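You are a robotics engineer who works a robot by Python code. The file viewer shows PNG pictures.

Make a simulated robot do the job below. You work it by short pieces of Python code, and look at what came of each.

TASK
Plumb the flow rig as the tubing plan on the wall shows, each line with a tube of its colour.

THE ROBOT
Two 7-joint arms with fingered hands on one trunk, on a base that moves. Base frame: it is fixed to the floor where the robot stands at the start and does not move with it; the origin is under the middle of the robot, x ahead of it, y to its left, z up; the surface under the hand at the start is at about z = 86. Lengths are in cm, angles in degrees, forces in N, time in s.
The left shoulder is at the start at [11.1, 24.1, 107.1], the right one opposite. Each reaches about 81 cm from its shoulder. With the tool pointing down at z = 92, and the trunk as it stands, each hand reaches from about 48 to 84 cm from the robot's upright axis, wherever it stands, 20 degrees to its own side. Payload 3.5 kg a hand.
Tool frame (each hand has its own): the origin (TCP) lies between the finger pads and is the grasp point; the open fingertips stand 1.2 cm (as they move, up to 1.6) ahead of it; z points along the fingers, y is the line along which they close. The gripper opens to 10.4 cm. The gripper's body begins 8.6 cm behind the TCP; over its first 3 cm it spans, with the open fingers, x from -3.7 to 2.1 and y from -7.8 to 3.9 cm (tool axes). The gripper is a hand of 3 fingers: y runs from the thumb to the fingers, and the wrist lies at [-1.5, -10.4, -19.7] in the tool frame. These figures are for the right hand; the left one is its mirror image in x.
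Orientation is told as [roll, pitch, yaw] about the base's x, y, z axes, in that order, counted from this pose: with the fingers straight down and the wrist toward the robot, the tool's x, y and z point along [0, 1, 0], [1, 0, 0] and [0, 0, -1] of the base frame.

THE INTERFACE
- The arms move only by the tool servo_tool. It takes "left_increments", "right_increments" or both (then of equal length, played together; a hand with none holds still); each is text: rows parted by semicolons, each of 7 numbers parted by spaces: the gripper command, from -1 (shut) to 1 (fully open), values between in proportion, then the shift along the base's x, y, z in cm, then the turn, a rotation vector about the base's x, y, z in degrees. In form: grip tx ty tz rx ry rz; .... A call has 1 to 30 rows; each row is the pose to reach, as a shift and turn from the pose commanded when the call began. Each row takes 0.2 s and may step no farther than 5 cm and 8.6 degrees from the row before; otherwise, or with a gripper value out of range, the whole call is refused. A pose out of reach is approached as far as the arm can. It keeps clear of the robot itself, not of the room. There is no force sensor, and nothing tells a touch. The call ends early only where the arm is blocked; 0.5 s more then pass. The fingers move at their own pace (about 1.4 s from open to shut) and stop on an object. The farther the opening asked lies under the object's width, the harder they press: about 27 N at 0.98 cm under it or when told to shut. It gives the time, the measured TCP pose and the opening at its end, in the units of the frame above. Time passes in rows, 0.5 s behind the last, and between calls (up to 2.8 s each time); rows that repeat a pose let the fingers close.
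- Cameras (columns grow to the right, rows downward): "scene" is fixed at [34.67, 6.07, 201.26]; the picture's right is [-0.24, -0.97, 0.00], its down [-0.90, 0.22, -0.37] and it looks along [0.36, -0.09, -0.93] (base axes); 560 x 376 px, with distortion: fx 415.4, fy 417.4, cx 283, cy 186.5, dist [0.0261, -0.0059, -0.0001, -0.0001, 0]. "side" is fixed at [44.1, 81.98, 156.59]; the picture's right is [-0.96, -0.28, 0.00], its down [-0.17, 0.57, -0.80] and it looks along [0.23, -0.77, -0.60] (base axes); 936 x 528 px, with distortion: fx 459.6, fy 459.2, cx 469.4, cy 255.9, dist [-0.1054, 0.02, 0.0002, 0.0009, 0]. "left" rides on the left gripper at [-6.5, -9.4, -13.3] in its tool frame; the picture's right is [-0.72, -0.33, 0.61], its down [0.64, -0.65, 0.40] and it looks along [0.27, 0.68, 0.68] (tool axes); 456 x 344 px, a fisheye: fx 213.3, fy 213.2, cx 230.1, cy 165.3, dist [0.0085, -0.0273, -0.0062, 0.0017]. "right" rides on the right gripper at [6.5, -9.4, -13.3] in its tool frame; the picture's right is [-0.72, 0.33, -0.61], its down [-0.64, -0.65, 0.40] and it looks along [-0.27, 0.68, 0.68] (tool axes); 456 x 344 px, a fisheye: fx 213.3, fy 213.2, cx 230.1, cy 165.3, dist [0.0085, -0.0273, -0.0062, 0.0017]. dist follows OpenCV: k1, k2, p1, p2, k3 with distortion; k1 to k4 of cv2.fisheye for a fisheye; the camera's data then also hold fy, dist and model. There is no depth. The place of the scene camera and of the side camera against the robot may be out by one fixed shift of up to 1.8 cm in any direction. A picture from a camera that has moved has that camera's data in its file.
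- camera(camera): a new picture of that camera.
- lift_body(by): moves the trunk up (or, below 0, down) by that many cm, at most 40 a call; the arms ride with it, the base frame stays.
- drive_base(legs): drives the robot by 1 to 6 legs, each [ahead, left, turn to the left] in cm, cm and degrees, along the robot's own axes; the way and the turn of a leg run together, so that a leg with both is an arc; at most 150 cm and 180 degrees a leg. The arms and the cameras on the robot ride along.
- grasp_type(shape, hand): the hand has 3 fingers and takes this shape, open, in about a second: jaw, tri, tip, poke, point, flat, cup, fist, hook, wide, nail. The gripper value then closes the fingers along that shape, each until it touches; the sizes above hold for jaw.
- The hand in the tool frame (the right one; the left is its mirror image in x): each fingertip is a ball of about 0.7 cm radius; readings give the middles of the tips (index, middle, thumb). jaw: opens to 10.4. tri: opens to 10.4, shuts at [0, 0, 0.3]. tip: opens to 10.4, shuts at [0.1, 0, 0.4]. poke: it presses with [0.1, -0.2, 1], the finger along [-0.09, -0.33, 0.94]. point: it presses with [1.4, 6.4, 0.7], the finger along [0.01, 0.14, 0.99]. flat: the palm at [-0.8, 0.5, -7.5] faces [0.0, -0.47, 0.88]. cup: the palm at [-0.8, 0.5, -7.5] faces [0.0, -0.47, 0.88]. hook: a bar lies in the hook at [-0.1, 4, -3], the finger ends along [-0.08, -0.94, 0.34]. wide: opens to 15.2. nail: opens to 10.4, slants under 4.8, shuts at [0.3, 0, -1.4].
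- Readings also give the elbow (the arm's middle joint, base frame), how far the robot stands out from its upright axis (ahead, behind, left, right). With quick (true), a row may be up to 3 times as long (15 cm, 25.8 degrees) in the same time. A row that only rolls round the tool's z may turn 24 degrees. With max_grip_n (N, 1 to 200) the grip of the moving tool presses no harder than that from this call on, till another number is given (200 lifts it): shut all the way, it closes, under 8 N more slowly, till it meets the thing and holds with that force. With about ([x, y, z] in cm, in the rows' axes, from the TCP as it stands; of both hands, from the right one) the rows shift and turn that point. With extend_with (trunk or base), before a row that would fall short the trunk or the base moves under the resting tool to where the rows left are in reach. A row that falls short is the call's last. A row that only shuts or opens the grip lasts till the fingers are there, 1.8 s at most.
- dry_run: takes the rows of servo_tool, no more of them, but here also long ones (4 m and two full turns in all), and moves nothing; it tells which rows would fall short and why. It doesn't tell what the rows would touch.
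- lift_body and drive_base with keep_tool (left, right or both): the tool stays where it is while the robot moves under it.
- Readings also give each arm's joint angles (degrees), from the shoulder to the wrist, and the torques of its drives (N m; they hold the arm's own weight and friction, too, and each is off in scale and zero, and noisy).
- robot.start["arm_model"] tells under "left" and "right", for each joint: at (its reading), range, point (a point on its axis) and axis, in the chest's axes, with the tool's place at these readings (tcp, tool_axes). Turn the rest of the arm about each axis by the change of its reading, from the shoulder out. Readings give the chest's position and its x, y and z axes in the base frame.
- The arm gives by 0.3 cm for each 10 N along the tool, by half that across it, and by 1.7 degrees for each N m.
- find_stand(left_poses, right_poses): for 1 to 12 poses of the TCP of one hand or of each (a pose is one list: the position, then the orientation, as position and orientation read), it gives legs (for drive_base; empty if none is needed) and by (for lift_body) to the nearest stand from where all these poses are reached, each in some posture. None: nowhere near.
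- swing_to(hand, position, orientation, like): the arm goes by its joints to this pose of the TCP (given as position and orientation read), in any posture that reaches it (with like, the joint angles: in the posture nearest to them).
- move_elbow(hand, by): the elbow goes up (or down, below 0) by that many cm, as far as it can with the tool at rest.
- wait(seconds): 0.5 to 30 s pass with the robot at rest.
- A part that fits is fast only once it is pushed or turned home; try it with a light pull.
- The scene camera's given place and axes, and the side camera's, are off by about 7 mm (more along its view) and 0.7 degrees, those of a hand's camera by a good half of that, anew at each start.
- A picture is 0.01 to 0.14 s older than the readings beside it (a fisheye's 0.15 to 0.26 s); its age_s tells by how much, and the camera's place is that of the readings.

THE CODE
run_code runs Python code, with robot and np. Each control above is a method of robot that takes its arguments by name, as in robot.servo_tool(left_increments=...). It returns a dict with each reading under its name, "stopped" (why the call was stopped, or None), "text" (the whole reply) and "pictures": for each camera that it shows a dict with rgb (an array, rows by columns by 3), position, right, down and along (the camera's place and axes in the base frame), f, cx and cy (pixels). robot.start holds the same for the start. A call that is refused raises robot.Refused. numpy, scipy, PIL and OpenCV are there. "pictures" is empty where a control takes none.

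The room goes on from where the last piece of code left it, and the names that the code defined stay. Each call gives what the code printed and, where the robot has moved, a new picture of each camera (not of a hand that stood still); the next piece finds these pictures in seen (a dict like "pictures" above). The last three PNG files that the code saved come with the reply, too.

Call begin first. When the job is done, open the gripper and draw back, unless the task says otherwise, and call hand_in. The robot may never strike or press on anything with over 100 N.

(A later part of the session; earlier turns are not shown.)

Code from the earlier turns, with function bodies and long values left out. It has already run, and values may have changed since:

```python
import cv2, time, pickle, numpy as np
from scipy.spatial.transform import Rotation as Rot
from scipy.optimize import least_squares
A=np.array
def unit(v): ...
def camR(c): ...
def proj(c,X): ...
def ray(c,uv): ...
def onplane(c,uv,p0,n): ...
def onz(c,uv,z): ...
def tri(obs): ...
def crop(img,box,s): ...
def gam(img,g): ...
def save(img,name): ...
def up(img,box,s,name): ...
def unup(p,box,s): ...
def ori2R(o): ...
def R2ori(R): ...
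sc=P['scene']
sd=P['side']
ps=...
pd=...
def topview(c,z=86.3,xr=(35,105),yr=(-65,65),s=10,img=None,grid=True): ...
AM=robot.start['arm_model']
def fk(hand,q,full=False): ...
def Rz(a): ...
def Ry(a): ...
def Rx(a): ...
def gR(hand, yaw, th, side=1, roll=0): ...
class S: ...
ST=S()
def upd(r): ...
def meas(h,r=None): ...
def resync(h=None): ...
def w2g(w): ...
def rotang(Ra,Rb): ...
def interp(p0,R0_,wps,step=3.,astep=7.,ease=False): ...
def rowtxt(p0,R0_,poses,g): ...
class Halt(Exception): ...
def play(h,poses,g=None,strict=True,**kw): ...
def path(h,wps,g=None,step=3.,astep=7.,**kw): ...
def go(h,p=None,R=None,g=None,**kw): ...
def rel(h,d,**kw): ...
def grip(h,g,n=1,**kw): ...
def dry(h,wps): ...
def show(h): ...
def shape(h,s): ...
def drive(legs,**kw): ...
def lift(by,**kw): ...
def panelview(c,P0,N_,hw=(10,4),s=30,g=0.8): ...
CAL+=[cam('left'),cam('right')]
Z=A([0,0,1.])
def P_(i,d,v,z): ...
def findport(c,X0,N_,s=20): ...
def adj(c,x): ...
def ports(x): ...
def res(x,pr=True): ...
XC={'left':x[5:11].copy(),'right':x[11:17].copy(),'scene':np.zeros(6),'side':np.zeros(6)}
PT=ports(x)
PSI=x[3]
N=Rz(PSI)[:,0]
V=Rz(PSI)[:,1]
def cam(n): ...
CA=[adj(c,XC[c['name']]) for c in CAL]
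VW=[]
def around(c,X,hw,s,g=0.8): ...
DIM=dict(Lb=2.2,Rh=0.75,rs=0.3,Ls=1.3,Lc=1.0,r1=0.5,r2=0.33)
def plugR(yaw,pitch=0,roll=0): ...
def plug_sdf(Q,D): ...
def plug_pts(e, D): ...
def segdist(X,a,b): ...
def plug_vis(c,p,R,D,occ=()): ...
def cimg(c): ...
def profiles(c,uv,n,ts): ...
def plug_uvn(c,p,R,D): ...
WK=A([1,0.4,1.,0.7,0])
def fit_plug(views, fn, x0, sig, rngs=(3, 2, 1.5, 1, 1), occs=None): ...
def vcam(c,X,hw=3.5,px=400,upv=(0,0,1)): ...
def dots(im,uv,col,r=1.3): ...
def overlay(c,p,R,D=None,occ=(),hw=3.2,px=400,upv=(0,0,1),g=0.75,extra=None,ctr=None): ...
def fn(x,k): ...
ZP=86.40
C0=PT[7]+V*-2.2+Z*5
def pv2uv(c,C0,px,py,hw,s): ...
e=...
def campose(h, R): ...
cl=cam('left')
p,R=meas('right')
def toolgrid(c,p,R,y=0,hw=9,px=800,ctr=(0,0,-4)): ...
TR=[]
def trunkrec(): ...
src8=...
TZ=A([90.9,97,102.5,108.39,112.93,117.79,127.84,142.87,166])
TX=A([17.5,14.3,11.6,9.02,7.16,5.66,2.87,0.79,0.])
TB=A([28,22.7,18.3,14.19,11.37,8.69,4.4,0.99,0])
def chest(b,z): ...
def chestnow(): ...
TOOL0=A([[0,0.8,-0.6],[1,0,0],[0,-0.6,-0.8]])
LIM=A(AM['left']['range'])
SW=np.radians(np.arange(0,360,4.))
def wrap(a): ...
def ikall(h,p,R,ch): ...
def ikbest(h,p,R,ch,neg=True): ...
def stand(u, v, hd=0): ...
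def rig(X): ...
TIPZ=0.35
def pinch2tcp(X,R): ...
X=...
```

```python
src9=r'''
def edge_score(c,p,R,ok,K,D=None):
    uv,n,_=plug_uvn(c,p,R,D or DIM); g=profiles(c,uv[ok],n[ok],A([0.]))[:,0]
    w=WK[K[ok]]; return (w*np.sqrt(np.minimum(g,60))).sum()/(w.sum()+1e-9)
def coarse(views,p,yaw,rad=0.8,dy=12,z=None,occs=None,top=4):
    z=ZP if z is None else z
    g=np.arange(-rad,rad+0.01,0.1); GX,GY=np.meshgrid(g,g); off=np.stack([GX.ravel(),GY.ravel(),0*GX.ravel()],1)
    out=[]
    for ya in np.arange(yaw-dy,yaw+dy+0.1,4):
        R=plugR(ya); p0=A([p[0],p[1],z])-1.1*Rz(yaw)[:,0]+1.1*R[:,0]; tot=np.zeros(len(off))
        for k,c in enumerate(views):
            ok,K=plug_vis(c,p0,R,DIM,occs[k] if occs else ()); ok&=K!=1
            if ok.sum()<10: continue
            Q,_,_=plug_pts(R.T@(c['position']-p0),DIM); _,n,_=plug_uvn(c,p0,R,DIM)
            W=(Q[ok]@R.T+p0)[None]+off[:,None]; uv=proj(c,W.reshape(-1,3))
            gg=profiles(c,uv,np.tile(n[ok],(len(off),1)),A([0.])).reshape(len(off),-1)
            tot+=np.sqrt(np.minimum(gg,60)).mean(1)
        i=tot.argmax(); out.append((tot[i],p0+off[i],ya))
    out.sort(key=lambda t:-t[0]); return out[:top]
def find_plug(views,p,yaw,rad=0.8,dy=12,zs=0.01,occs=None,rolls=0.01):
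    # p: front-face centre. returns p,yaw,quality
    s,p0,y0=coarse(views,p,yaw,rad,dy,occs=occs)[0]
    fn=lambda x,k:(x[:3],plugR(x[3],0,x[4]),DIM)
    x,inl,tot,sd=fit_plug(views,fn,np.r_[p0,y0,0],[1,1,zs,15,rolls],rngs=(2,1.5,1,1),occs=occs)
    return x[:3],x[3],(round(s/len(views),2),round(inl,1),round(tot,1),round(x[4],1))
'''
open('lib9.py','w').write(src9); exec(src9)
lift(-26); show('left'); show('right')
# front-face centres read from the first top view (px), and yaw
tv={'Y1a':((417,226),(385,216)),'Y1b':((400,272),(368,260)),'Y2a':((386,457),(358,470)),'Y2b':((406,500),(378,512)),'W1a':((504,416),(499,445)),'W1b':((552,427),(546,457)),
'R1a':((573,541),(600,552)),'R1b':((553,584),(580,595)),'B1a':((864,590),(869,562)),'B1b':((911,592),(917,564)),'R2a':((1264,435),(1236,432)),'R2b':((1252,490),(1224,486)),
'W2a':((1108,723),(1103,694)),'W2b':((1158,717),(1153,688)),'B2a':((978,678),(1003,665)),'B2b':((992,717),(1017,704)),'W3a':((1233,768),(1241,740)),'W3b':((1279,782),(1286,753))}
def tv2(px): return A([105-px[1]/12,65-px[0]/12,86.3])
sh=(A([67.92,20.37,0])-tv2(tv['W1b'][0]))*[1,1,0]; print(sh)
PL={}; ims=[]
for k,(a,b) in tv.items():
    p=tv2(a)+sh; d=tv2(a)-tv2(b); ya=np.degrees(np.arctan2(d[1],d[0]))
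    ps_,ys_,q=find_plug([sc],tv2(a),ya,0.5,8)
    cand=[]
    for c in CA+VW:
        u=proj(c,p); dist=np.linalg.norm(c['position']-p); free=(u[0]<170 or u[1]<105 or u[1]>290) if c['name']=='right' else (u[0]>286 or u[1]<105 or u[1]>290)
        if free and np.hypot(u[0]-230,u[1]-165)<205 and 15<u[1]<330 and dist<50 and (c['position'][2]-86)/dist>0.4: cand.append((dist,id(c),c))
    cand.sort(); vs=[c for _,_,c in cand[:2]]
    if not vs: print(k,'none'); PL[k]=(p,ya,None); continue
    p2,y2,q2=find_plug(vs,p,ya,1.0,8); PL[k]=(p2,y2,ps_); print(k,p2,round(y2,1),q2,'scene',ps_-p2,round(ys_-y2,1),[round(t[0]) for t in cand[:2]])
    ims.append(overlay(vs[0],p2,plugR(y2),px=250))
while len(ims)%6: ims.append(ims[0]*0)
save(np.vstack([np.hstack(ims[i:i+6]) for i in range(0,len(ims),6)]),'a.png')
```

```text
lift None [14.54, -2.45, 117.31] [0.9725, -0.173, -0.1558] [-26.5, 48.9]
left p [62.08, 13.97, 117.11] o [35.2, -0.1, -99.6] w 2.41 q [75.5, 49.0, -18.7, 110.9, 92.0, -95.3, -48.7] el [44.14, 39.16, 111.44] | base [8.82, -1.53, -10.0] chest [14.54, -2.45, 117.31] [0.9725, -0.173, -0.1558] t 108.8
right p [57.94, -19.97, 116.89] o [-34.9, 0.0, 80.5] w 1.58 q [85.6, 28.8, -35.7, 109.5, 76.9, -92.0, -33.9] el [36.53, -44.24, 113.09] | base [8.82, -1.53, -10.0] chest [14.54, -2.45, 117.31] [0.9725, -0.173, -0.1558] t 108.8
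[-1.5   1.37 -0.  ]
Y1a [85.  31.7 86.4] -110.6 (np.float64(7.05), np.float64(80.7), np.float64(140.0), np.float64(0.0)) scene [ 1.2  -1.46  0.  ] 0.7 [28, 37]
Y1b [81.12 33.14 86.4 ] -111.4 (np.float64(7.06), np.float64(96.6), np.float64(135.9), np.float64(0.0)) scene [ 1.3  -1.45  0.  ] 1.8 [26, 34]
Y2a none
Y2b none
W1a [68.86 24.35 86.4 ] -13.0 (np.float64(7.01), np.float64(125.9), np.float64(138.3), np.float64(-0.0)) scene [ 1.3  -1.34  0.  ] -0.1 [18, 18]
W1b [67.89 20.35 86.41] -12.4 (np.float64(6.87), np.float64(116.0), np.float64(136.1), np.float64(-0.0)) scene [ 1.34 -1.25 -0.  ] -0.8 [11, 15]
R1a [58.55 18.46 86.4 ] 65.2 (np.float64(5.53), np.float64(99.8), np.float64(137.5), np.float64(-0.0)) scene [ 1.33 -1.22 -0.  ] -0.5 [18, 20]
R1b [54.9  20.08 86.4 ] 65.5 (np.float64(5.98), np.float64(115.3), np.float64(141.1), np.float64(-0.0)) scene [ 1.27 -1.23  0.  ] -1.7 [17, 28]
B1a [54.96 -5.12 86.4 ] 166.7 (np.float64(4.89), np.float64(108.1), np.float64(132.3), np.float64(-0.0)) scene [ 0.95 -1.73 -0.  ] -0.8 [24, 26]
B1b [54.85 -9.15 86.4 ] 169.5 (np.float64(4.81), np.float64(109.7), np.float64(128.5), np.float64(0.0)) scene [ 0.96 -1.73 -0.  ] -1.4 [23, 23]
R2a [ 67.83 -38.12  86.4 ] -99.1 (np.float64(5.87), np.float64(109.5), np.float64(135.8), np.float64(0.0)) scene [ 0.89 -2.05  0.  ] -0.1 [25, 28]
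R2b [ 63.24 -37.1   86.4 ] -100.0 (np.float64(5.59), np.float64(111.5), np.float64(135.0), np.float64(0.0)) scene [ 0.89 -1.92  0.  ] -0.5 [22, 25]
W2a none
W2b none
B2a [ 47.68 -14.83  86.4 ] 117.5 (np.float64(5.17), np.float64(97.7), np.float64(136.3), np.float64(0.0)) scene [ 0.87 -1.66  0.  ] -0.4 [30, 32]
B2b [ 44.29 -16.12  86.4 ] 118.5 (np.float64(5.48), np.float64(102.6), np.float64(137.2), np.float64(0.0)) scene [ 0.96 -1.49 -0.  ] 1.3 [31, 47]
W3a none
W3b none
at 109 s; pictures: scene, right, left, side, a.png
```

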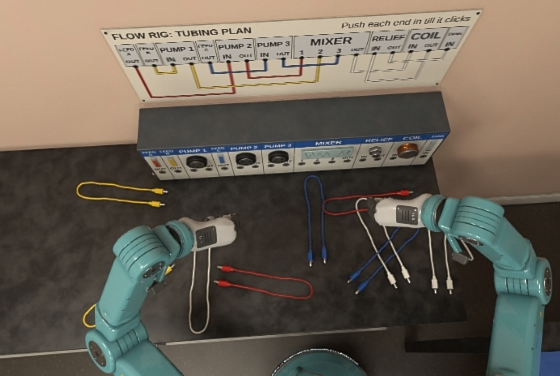

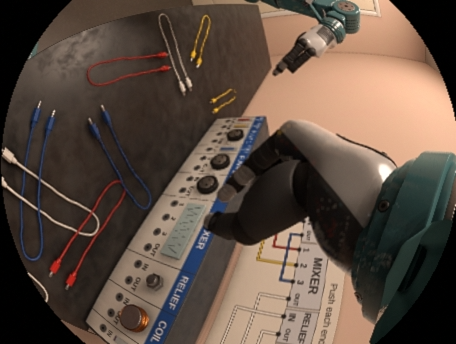

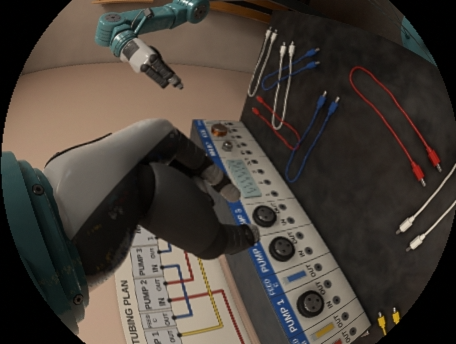

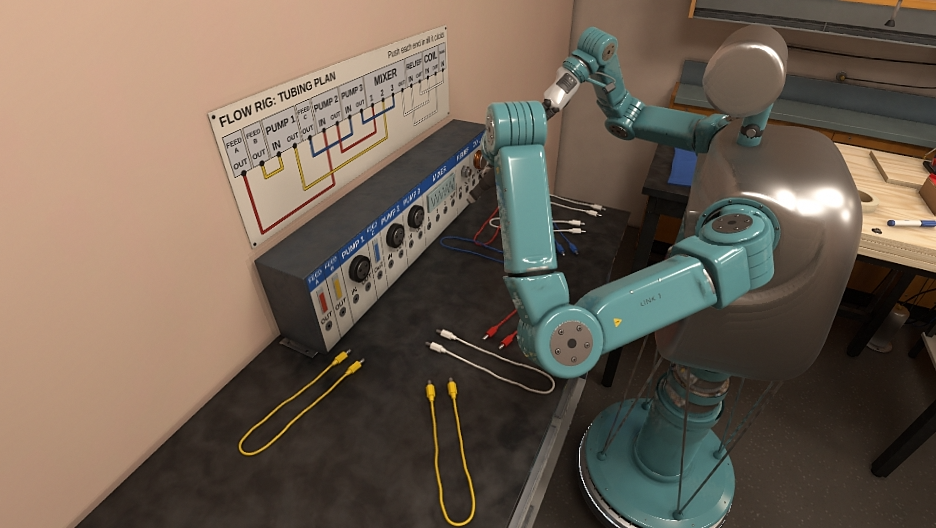

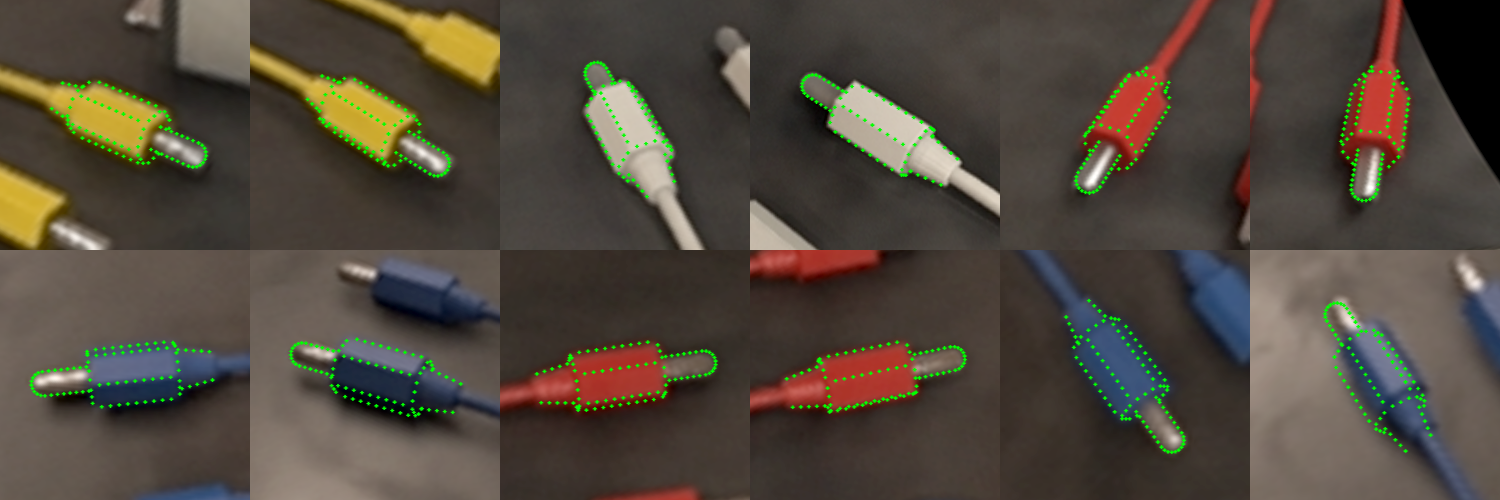

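```python
good=[k for k in PL if PL[k][2] is not None and k!='B2b']
Xs=np.vstack([PT]+[PL[k][0] for k in good]); us=np.vstack([ps]+[proj(sc,PL[k][2]) for k in good])
so=least_squares(lambda x:np.r_[(proj(adj(sc,x),Xs)-us).ravel(),x*0.1],np.zeros(6)); XC['scene']=so.x; print(so.x,so.fun.std())
so=least_squares(lambda x:np.r_[(proj(adj(sd,x),PT)-pd).ravel(),x*0.15],np.zeros(6)); XC['side']=so.x
sdA=adj(sd,so.x); Xs=[];us=[]
for k in ['Y1a','Y1b','W1a','W1b','R1a','R1b','B1a','B1b','B2a']:
    p2,y2,q=find_plug([sdA],PL[k][0],PL[k][1],1.0,4); Xs.append(PL[k][0]); us.append(proj(sdA,p2)); print(k,p2-PL[k][0])
Xs=np.vstack([PT]+Xs); us=np.vstack([pd]+us)
so=least_squares(lambda x:np.r_[(proj(adj(sd,x),Xs)-us).ravel(),x*0.1],np.zeros(6)); XC['side']=so.x; print(so.x,so.fun.std())
scA=adj(sc,XC['scene']); sdA=adj(sd,XC['side'])
for k in PL:
    if PL[k][2] is None or k=='B2b':
        p2,y2,q=find_plug([scA],PL[k][0],PL[k][1],0.8,8); PL[k]=(p2,y2,None)
    print(k,rig(PL[k][0]),round(wrap(PL[k][1]-PSI)))
src10=r'''
TH=45; BACK=1.2; ZG=86.5
def grasp_pose(h,p,yaw,side=1,th=None,back=None,z=None):
    R=gR(h,yaw,TH if th is None else th,side); X=A(p,float)-(BACK if back is None else back)*Rz(yaw)[:,0]; X[2]=ZG if z is None else z
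    return pinch2tcp(X,R),R
MOUNT={'right':A([6.5,-9.4,-13.3]),'left':A([-6.5,-9.4,-13.3])}
'''
open('lib10.py','w').write(src10); exec(src10)
for h in['left','right']:
    cs=[c for c in CAL if c['name']==h]
    MR=Rot.from_matrix(A([c['tool'][1].T@camR(c) for c in cs])).mean().as_matrix(); MP=np.mean([c['tool'][1].T@(c['position']-c['tool'][0]) for c in cs],0)
    print(h,MP,np.round(MR,4).tolist()); MOUNT[h+'R']=MR
p,R=grasp_pose('left',*PL['R1a'][:2])
print(ikbest('left',p,R,chestnow()), ikbest('left',PT[5]-1.5*N,gR('left',PSI,45),chestnow()))
print(dry('left',[(p+Z*12,R),(p+Z*4,R),(p,R)])['text'])
```

```text
[-0.33  4.09  0.77  1.23 -0.46 -0.2 ] 0.22938797461381258
Y1a [-0.44 -0.45  0.  ]
Y1b [-0.29 -0.53  0.  ]
W1a [ 0.  -0.4  0. ]
W1b [ 0.08 -0.32 -0.01]
R1a [ 0.14 -0.6  -0.  ]
R1b [ 0.14 -0.62  0.  ]
B1a [-0.03 -0.96 -0.  ]
B1b [-0.06 -0.88 -0.  ]
B2a [ 0.03 -0.92  0.  ]
[ 1.14  1.67 -0.28  0.35 -0.36  0.9 ] 0.42780657577016007
Y1a [ 3.24  1.44 86.4 ] -101
Y1b [ 7.31  2.21 86.4 ] -102
Y2a [22.78  0.48 86.4 ] -55
Y2b [26.06 -1.8  86.4 ] -55
W1a [17.93 -8.5  86.4 ] -3
W1b [ 18.22 -12.6   86.41] -3
R1a [ 27.12 -16.02  86.4 ] 75
R1b [ 30.98 -15.02  86.4 ] 75
B1a [ 26.73 -39.87  86.4 ] 176
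B1b [ 26.16 -43.86  86.4 ] 179
R2a [  8.53 -70.26  86.4 ] -89
R2b [ 13.23 -70.02  86.4 ] -90
W2a [ 34.14 -61.66  86.4 ] -161
W2b [ 32.99 -65.52  86.4 ] -166
B2a [ 32.29 -50.65  86.4 ] 127
B2b [ 35.37 -52.21  86.4 ] 130
W3a [ 36.06 -72.34  86.4 ] 174
W3b [ 36.5  -76.24  86.4 ] 173
left [ -6.51  -9.47 -13.37] [[-0.7191, 0.641, 0.2684], [-0.3268, -0.6527, 0.6835], [0.6133, 0.4037, 0.6789]]
right [  6.56  -9.39 -13.23] [[-0.7192, -0.6408, -0.2687], [0.326, -0.6527, 0.6839], [-0.6136, 0.4042, 0.6783]]
(array([  96.48,   41.08, -123.53,  131.17,   20.18, -101.45,   71.39]), np.float64(12.83352170458761), array([ 47.7 ,  34.37, 114.36])) (array([ 72.02,  37.16, -58.82,  64.46,  95.32, -44.26, -96.88]), np.float64(46.45822958973494), array([ 46.61,  32.79, 106.76]))
every row is in reach
left fingertips at the last pose, as now bent (base frame): [[59.9, 16.6, 86.4], [56.5, 14.9, 90.6], [56.1, 18.3, 86.4]]
at 109 s; pictures: scene, side
```

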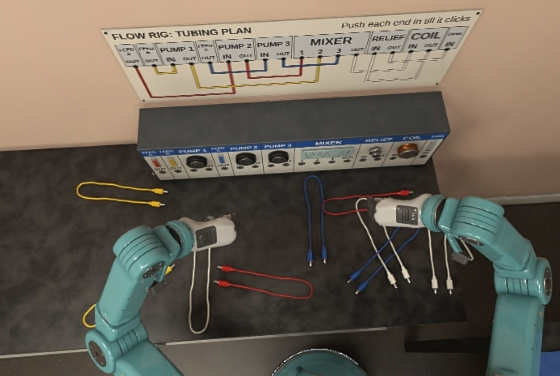

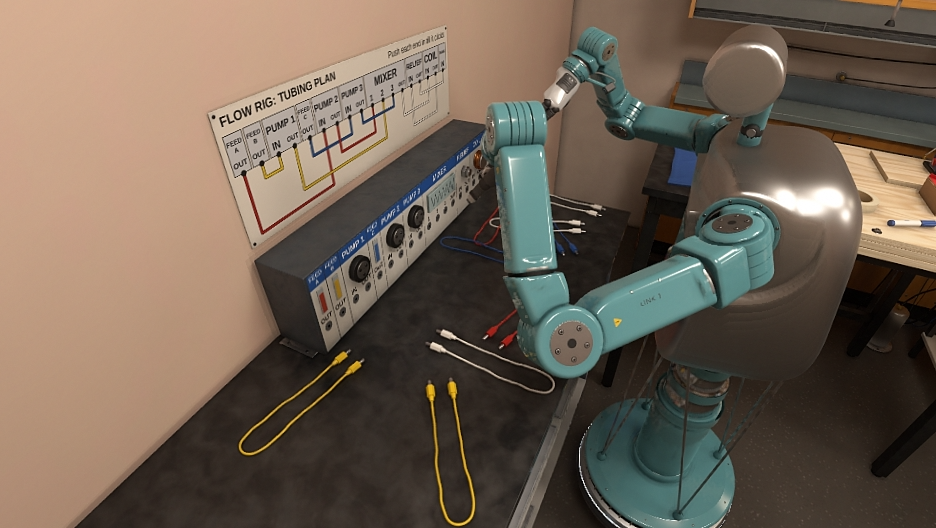

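```python
src11=r'''
def toolof(c):
    raw=c['raw']; h=c['name']; U,_,Vt=np.linalg.svd(camR(raw)@MOUNT[h+'R'].T); R=U@Vt
    return raw['position']-R@MOUNT[h],R
def look(h,sync=True,wait=0):
    if wait: upd(robot.wait(seconds=wait))
    c=cam(h); c['T']=toolof(c)
    if sync: ST.cmd[h]=c['T']
    return c
def tips(h,c=None,r=None):
    p,R=c['T'] if c is not None else meas(h); r=r or (c['st'] if c is not None else ST.r)
    return A(r[h+'_fingertips'])@R.T+p
def fingers(h,T,w):
    # rough capsules of index and thumb in the tip shape, opening w
    p,R=T; y=w/2+0.7
    L=[([0,y,0.4],[0,y+1.3,0.0],0.78),([0,y+1.3,0],[0.3,y+2.6,-1.6],0.95),([0,-y,0.28],[0,-y-1.3,-1.2],0.82),([0,-y-1.3,-1.2],[0,-y-1.8,-3.2],1.1),([0,-y-1.5,-4.2],[0,-3.5,-9],1.9)]
    return [(p+R@A(a,float),p+R@A(b,float),r) for a,b,r in L]
def drawcaps(im,v,caps):
    for a,b,r in caps:
        for f in (0,1):
            X=a+(b-a)*f; u=proj(v,X); rr=r*v['f']/np.linalg.norm(X-v['position'])
            cv2.circle(im,(int(u[0]),int(u[1])),int(rr),(0,200,255),1,cv2.LINE_AA)
'''
open('lib11.py','w').write(src11); exec(src11)
c=look('left'); print(c['T'][0],meas('left')[0])
path('left',[(p+Z*12,R),(p+Z*4,R)],g=w2g(2.6)); show('left')
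c=look('left',wait=0.5); print(c['T'][0]-(p+Z*4),rotang(c['T'][1],R))
p2,y2,q=find_plug([c],*PL['R1a'][:2],0.5,4); print(p2-PL['R1a'][0],y2-PL['R1a'][1],q)
v=vcam(c,c['T'][0],6,600); im=gam(v['rgb'],0.6).copy(); drawcaps(im,v,fingers('left',c['T'],2.6))
save(np.hstack([overlay(c,p2,plugR(y2),px=600),im]),'a.png')
```

```text
[ 61.96  13.98 117.13] [ 62.08  13.97 117.11]
left p [58.1, 17.0, 90.81] o [44.9, -0.1, -24.9] w 2.41 q [78.3, 48.6, -94.2, 135.5, 14.8, -109.3, 50.1] el [44.58, 37.37, 109.07] | base [8.82, -1.53, -10.0] chest [14.57, -2.55, 117.06] [0.9723, -0.173, -0.157] t 112.1
[ 0.12 -0.06  0.03] 0.2969115835060924
[ 0.37  0.34 -0.  ] 0.7236520577400825 (np.float64(5.15), np.float64(51.5), np.float64(62.3), np.float64(-0.0))
at 113 s; pictures: scene, left, side, a.png
```

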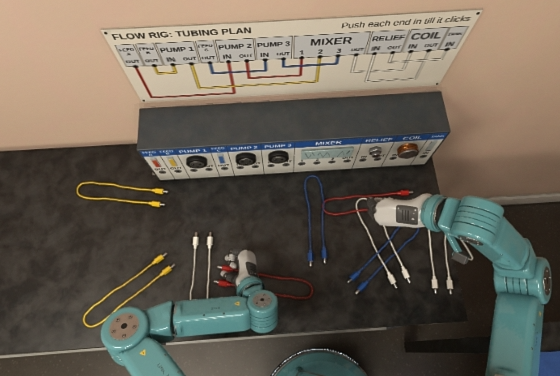

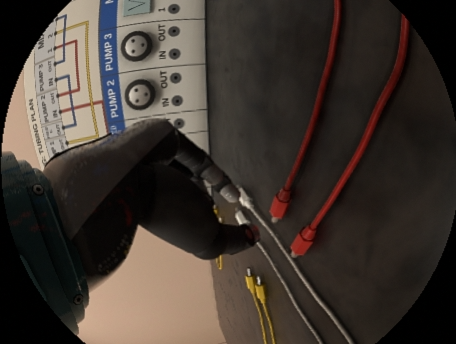

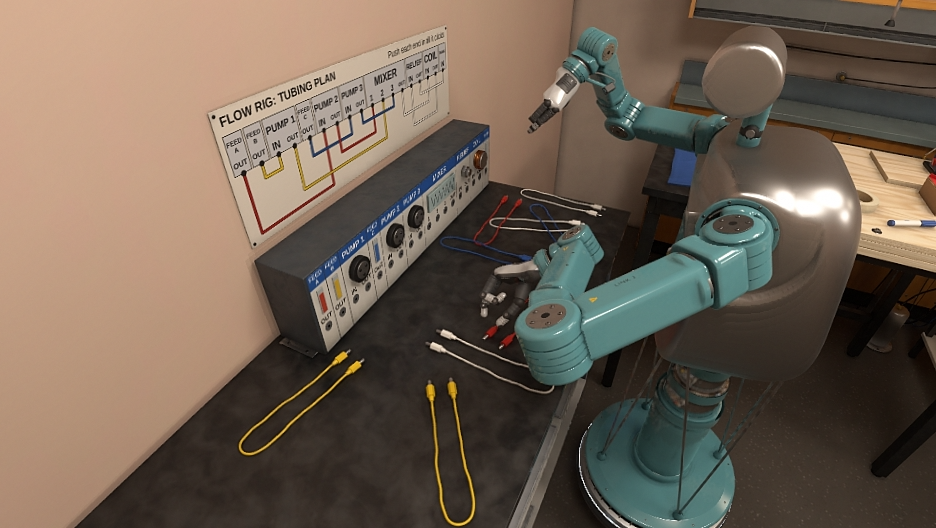

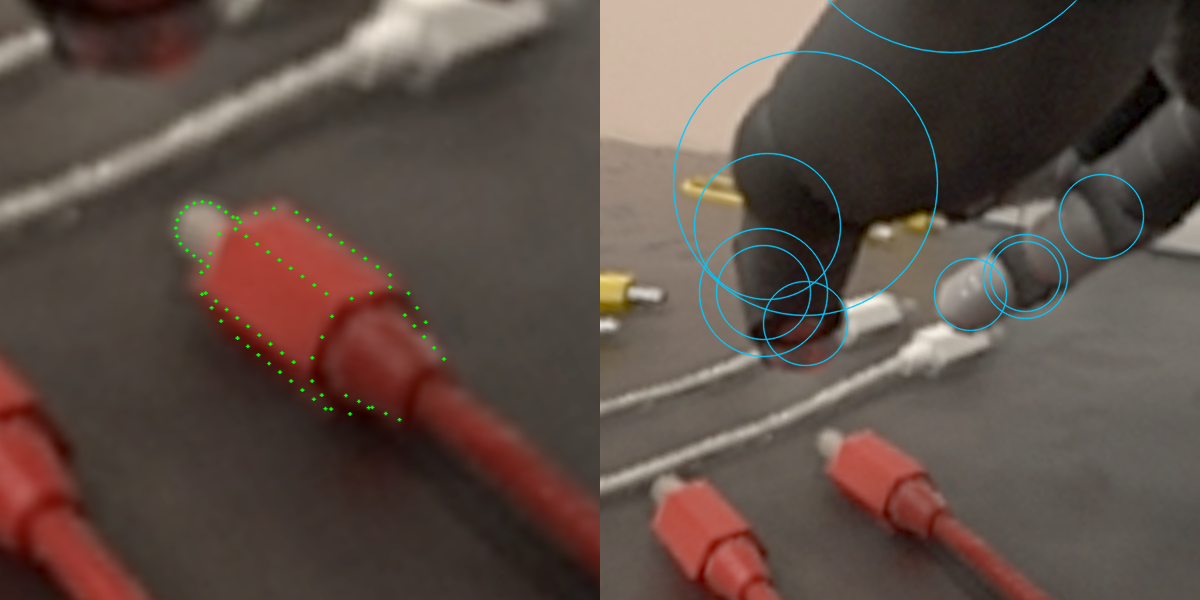

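```python
vs=[c]
d=Rz(y2)[:,0]; l=Rz(y2)[:,1]
for off in (Z*4+d*7,Z*4+d*7-l*8,Z*10+d*10-l*5):
    go('left',p+off,R); vs.append(look('left',sync=False,wait=0.5))
fn=lambda x,k:(x[:3],plugR(x[3]),DIM)
for k in ['R1a','R1b','W1a','W1b']:
    for v_ in vs:
        pp,yy,q=find_plug([v_],*PL[k][:2],0.8,4); print(k,pp-PL[k][0],round(yy-PL[k][1],1),unit(pp-v_['position']))
    xx,inl,tot,sd_=fit_plug(vs,fn,np.r_[PL[k][0]+[0,0,.15],PL[k][1]],[1,1,1,10],rngs=(4,3,2,1.5,1,1)); print('  ->',xx[:3]-PL[k][0],xx[3],inl,tot)
xx,inl,tot,sd_=fit_plug(vs,fn,np.r_[PL['R1a'][0]+[0,0,.15],PL['R1a'][1]],[1,1,1,10],rngs=(4,3,2,1.5,1,1))
save(np.hstack([overlay(v_,*fn(xx,0)) for v_ in vs]),'a.png')
```

```text
R1a [ 0.37  0.34 -0.  ] 0.7 [ 0.73  0.51 -0.45]
R1a [ 0.41  0.38 -0.  ] 1.3 [ 0.77  0.26 -0.58]
R1a [ 0.09  0.46 -0.  ] 1.5 [ 0.37  0.59 -0.71]
R1a [ 0.13  0.21 -0.  ] 0.8 [ 0.37  0.2  -0.91]
  -> [-0.05  0.18  0.31] 66.55541096202063 158.7610562212987 251.95823358852408
R1b [0.24 0.32 0.  ] 0.9 [ 0.59  0.64 -0.49]
R1b [0.29 0.41 0.  ] 0.8 [ 0.62  0.42 -0.67]
R1b [-0.01  0.5   0.  ] 1.6 [ 0.07  0.71 -0.7 ]
R1b [0.06 0.2  0.  ] 0.6 [ 0.15  0.31 -0.94]
  -> [-0.06  0.11  0.34] 66.14597607397829 140.3866654558057 190.88204657305525
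W1a [0.54 0.49 0.  ] -1.6 [ 0.8   0.52 -0.29]
W1a [0.54 0.38 0.  ] 0.5 [ 0.86  0.38 -0.35]
W1a [0.17 0.49 0.  ] 0.7 [ 0.68  0.61 -0.41]
W1a [0.   0.09 0.  ] 0.3 [ 0.68  0.38 -0.63]
  -> [-0.48 -0.11  0.39] -12.156749525123052 196.42097089755256 255.3606067585474
W1b [ 1.31  0.91 -0.01] 7.4 [ 0.85  0.43 -0.31]
W1b [ 0.58  0.34 -0.  ] -0.4 [ 0.89  0.24 -0.38]
W1b [ 0.25  0.46 -0.  ] -0.5 [ 0.74  0.49 -0.47]
W1b [ 0.08  0.16 -0.  ] 0.3 [ 0.7   0.23 -0.68]
  -> [-0.38  0.04  0.39] -12.04971512974351 170.93680365452542 236.36902878149806
at 117 s; pictures: scene, left, side, a.png
```

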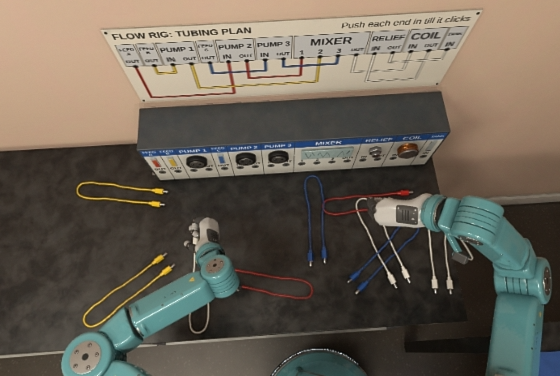

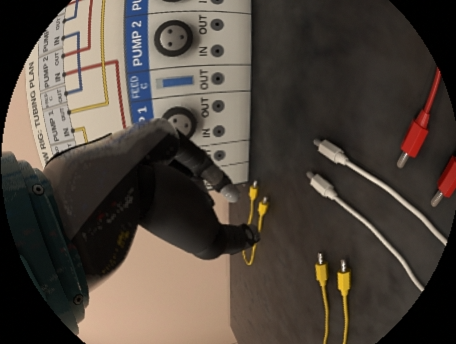

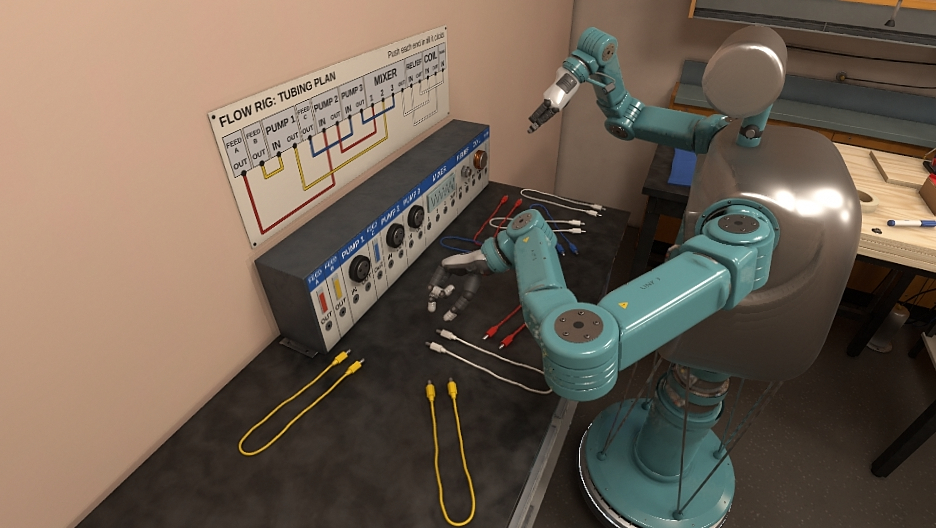

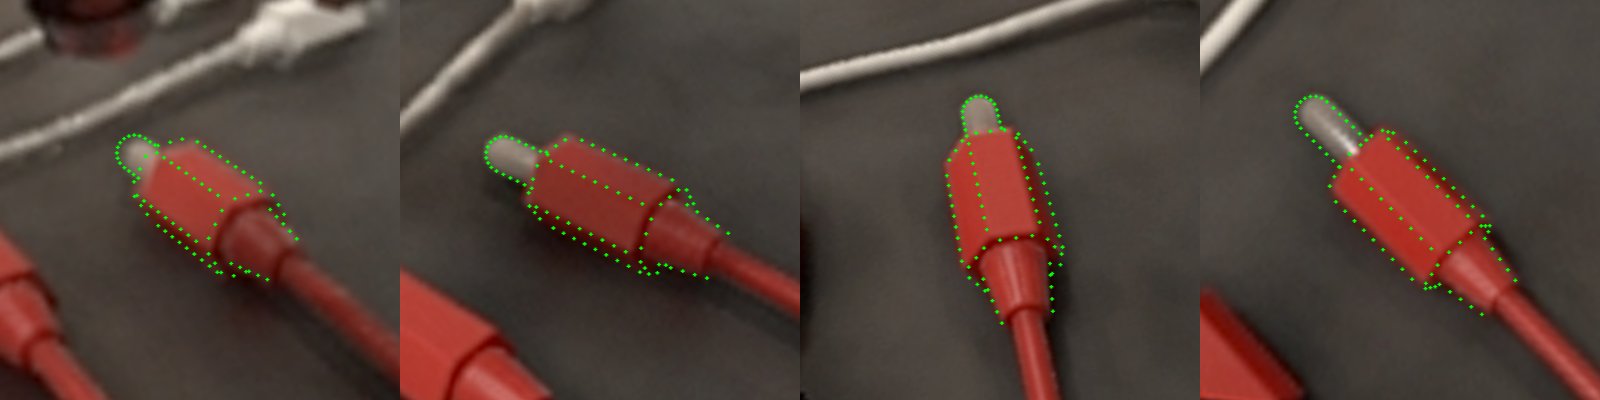

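```python
pp,yy=xx[:3],66.3
p,R=grasp_pose('left',pp,yy,z=pp[2]+0.1)
path('left',[(p+Z*4,R),(p+Z*1.5,R)])
c=look('left',wait=0.5); print(c['T'][0]-p)
ims=[]
for dz in (0.6,0.3,0.1,-0.05,-0.2):
    go('left',p+Z*dz,R,step=0.5); c=look('left',sync=False,wait=0.5)
    fn=lambda x,k:(x[:3],plugR(x[3]),DIM)
    xf,inl,tot,_=fit_plug([c],fn,np.r_[pp,yy],[0.03,0.03,1,1],occs=[fingers('left',c['T'],2.6)])
    print(dz,c['T'][0]-p,np.degrees(Rot.from_matrix(c['T'][1]@R.T).as_rotvec()),ST.r['left_joint torques'],ST.r['left_fingertips'][0::2],xf[:3]-pp)
    ims.append(overlay(c,pp,plugR(yy),px=320))
go('left',p+Z*0.1,R)
save(np.hstack(ims),'a.png')
```

```text
[-0.19  0.02  1.38]
0.6 [0.16 0.01 0.53] [ 0.09 -0.09  0.32] [8.83, 2.27, 5.81, 2.2, -0.72, -0.19, 0.07] [[0.02, 1.99, 0.42], [0.07, -1.97, 0.3]] [ 0.   -0.   -0.01]
0.3 [0.27 0.26 0.13] [ 0.08 -0.03  0.32] [9.12, 1.49, 5.67, 2.19, -0.75, -0.21, 0.04] [[0.02, 1.99, 0.42], [0.07, -1.97, 0.3]] [ 0.01 -0.01 -0.13]
0.1 [0.05 0.19 0.06] [ 0.18 -0.05  0.29] [8.22, 1.34, 5.56, 1.82, -0.58, -0.18, 0.03] [[0.03, 1.92, 0.37], [0.07, -1.97, 0.3]] [ 0.01 -0.01 -0.12]
-0.05 [0.08 0.13 0.09] [ 0.17 -0.14  0.37] [7.93, 2.06, 4.92, 1.67, -0.34, 0.22, 0.09] [[0.03, 1.92, 0.37], [-0.02, -2.12, 0.25]] [ 0.01 -0.01 -0.06]
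-0.2 [0.03 0.11 0.09] [ 0.28 -0.35  0.35] [6.49, 1.68, 3.52, 2.19, 0.19, 0.61, 0.21] [[-0.03, 2.1, 0.38], [0.1, -2.04, 0.31]] [ 0.01 -0.01 -0.06]
at 126 s; pictures: scene, left, side, a.png
```

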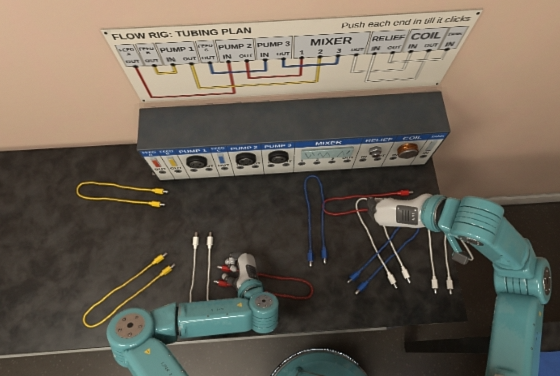

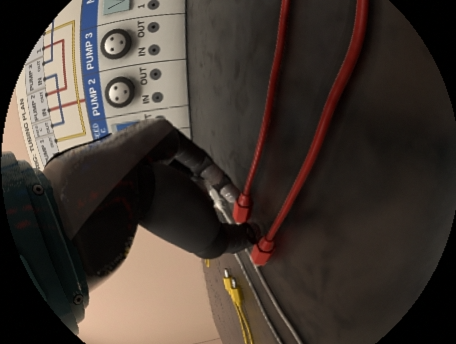

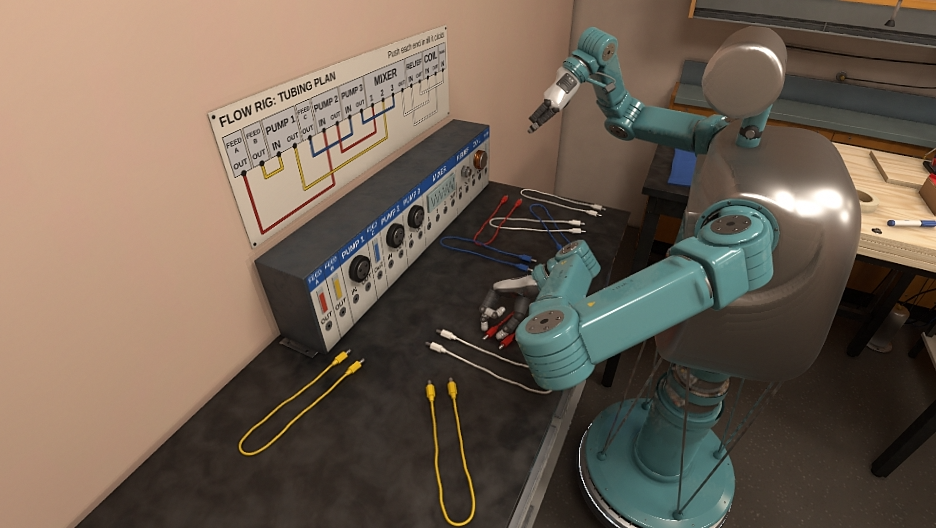

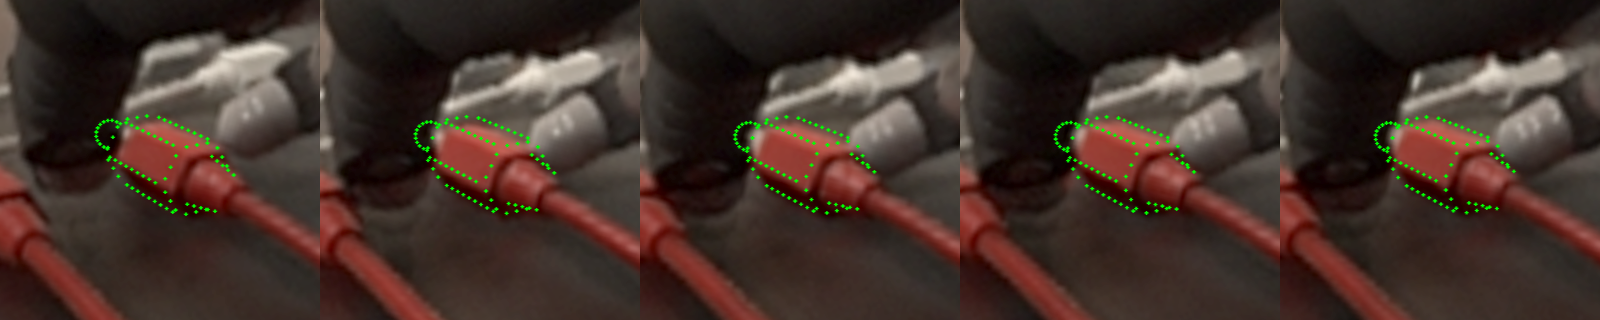

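```python
c0=look('left',sync=False)
r=grip('left',-1); r=grip('left',-1,2); print(r['left_width'],r['left_fingertips'])
c1=look('left',sync=False)
rel('left',[0,0,3],step=0.8); print(ST.r['left_width'],ST.r['left_fingertips'])
c2=look('left',sync=False,wait=0.5)
def toolview(c,hw=3.2,px=500,g=0.6):
    v=vcam(c,c['T'][0],hw,px); return gam(v['rgb'],g)
save(np.hstack([toolview(c) for c in (c0,c1,c2)]),'a.png')
```

```text
0.02 [[-0.25, -0.28, 0.09], [0.86, -0.36, -4.84], [0.76, -0.01, -0.14]]
0.0 [[-0.37, -1.17, -0.32], [0.93, -0.15, -5.52], [0.56, 0.68, -0.34]]
at 130 s; pictures: scene, left, side, a.png
```

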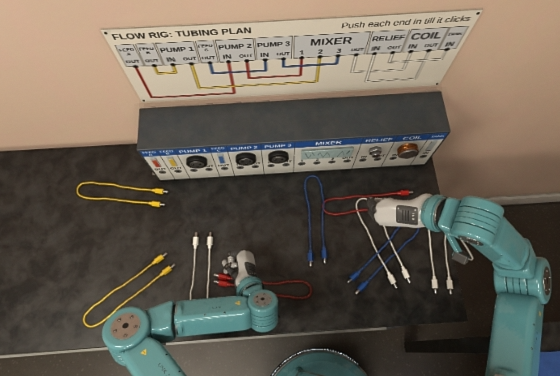

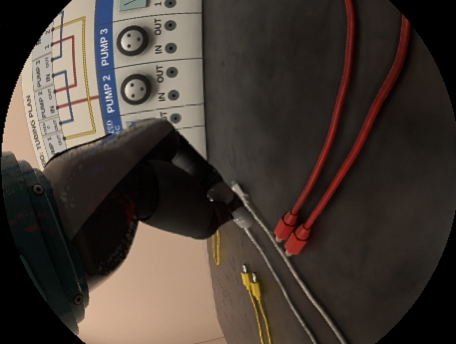

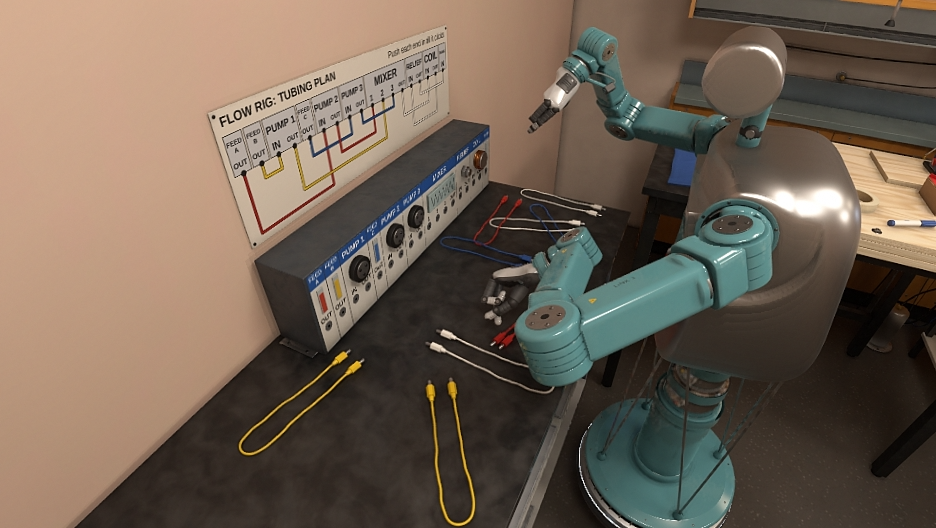

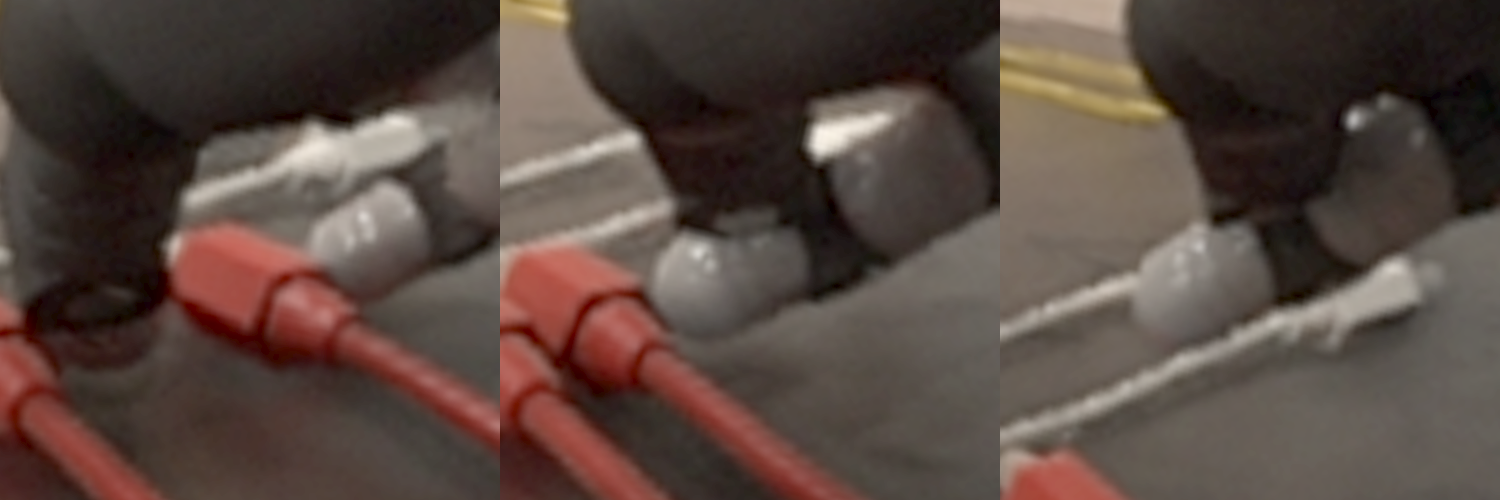

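```python
r=grip('left',w2g(2.6),2); print(r['left_fingertips'])
vs=[]
for off in (Z*4+d*6-l*4,Z*9+d*10-l*5):
    go('left',p+off,R); vs.append(look('left',sync=False,wait=0.5))
save(np.hstack([topview(v_,86.7,(50,64),(12,26),50) for v_ in vs]),'a.png')
```

```text
[[-0.05, 1.91, 0.46], [0.96, -0.28, -4.87], [-0.04, -1.97, 0.35]]
at 135 s; pictures: scene, left, side, a.png
```

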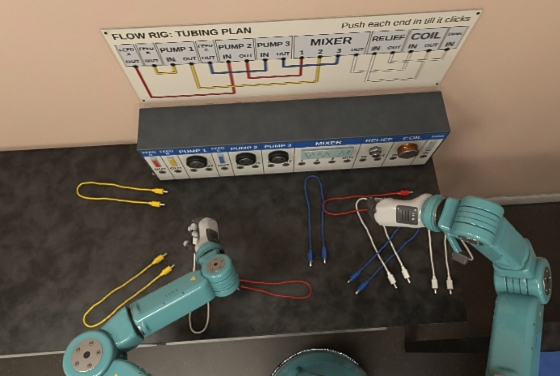

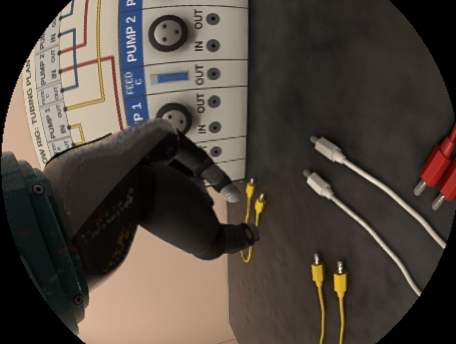

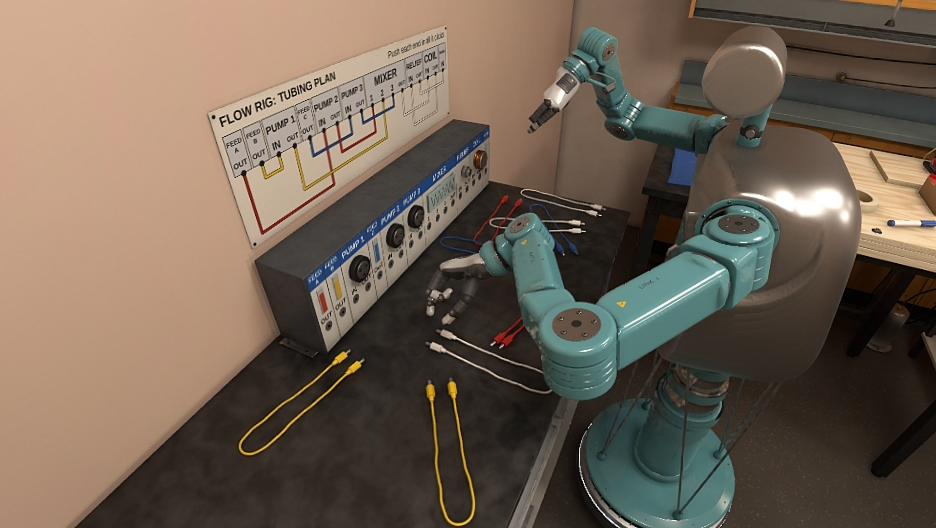

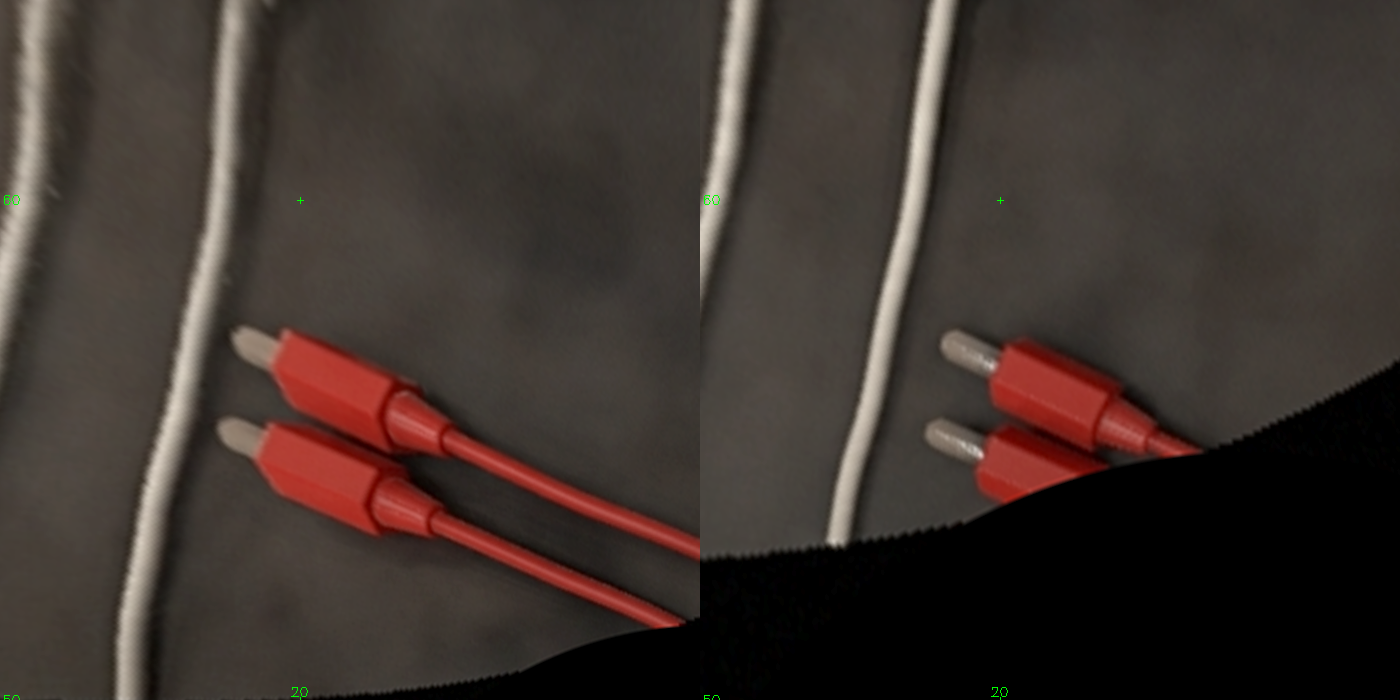

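```python
src12=r'''
def grasp_pose(h,p,yaw,side=1,th=None,back=None,dz=0.15,roll=2):
    sg=(1 if h=='right' else -1)*side
    R=gR(h,yaw,TH if th is None else th,side,roll*sg); X=A(p,float)-(BACK if back is None else back)*Rz(yaw)[:,0]+Z*dz
    return pinch2tcp(X,R),R
def survey(h,p,yaw,side=1,th=None,rad=0.9,dy=8,offs=None):
    g,R=grasp_pose(h,p,yaw,side,th); d=Rz(yaw)[:,0]; cdir=R@MOUNT[h]; cdir[2]=0; cdir=unit(cdir); l=np.cross(Z,cdir)
    vs=[]
    for off in offs or (Z*8-cdir*7,Z*4.5-cdir*3+l*4*(1 if h=='left' else -1)*side,Z*3.5):
        go(h,g+off,R); vs.append(look(h,wait=0.5))
    p1,y1,q=find_plug(vs[:1],p,yaw,rad,dy)
    best=None
    for dz in (-0.3,0,0.3,0.6):
        r=unit(p1-vs[0]['position']); ps=p1+r*dz/r[2]
        fn=lambda x,k:(x[:3],plugR(x[3],0,x[4]),DIM)
        xx,inl,tot,sd=fit_plug(vs,fn,np.r_[ps,y1,0],[1,1,1,10,3],rngs=(2.5,1.5,1))
        if best is None or inl>best[1]: best=(xx,inl,tot)
    xx,inl,tot=best
    xx,inl,tot,sd=fit_plug(vs,fn,xx,[1,1,1,10,3],rngs=(1.5,1,1))
    print('survey',xx,'moved',xx[:3]-p,'inl',round(inl),round(tot))
    return xx[:3],xx[3],[overlay(v,*fn(xx,0),px=300) for v in vs]
def jac(h,r=None):
    r=r or ST.r; p,R,pts,axs=fk(h,r[h+'_joint angles'],True); cR=A(r['chest axes']).T
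    return (np.cross(axs,p-pts)@cR.T)/100.
def dforce(h,r0,r1=None):
    r1=r1 or ST.r; dt=A(r1[h+'_joint torques'])-A(r0[h+'_joint torques']); w=1/A([0.5,0.5,0.35,0.35,0.1,0.1,0.06])
    return -np.linalg.lstsq(jac(h,r1)*w[:,None],dt*w,rcond=None)[0]
def ftips(h):
    f=A(ST.r[h+'_fingertips']); return 'w %.2f idx %s th %s'%(ST.r[h+'_width'],f[0],f[2])
'''
open('lib12.py','w').write(src12); exec(src12)
h='left'
g,R=grasp_pose(h,*PL['W1a'][:2]); go(h,g+Z*10,R)
pp,yy,ims=survey(h,*PL['W1a'][:2]); show(h)
g,R=grasp_pose(h,pp,yy)
go(h,g+Z*1.0,R,step=1.5); c=look(h,wait=0.5); print(c['T'][0]-g)
go(h,g+Z*0.6,R); r0=ST.r
for dz in (0.3,0.15,0.0,-0.15):
    go(h,g+Z*dz,R); c=look(h,sync=False); F=dforce(h,r0); print(dz,c['T'][0]-g,F,ftips(h))
    if F[2]>2.5: break
ims.append(overlay(c,pp,plugR(yy),px=300))
save(np.hstack(ims),'a.png')
```

```text
survey [ 68.79  24.24  86.53 -12.87  -1.47] moved [-0.07 -0.1   0.14] inl 118 187
left p [67.44, 24.57, 90.48] o [44.9, -1.9, -102.6] w 2.36 q [74.9, 80.4, -85.2, 98.5, 138.7, -31.9, -126.8] el [33.08, 48.13, 114.07] | base [8.83, -1.53, -10.0] chest [14.41, -2.6, 117.29] [0.9726, -0.1731, -0.1551] t 142.6
[0.24 0.22 0.87]
0.3 [-0.07  0.02  0.3 ] [-0.71  1.25  0.63] w 2.36 idx [-0.05  1.91  0.46] th [-0.04 -1.97  0.35]
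0.15 [-0.02 -0.1   0.13] [-0.81  1.37  3.77] w 2.41 idx [-0.05  1.91  0.46] th [ 0.13 -2.11  0.33]
at 146 s; pictures: scene, left, side, a.png
```

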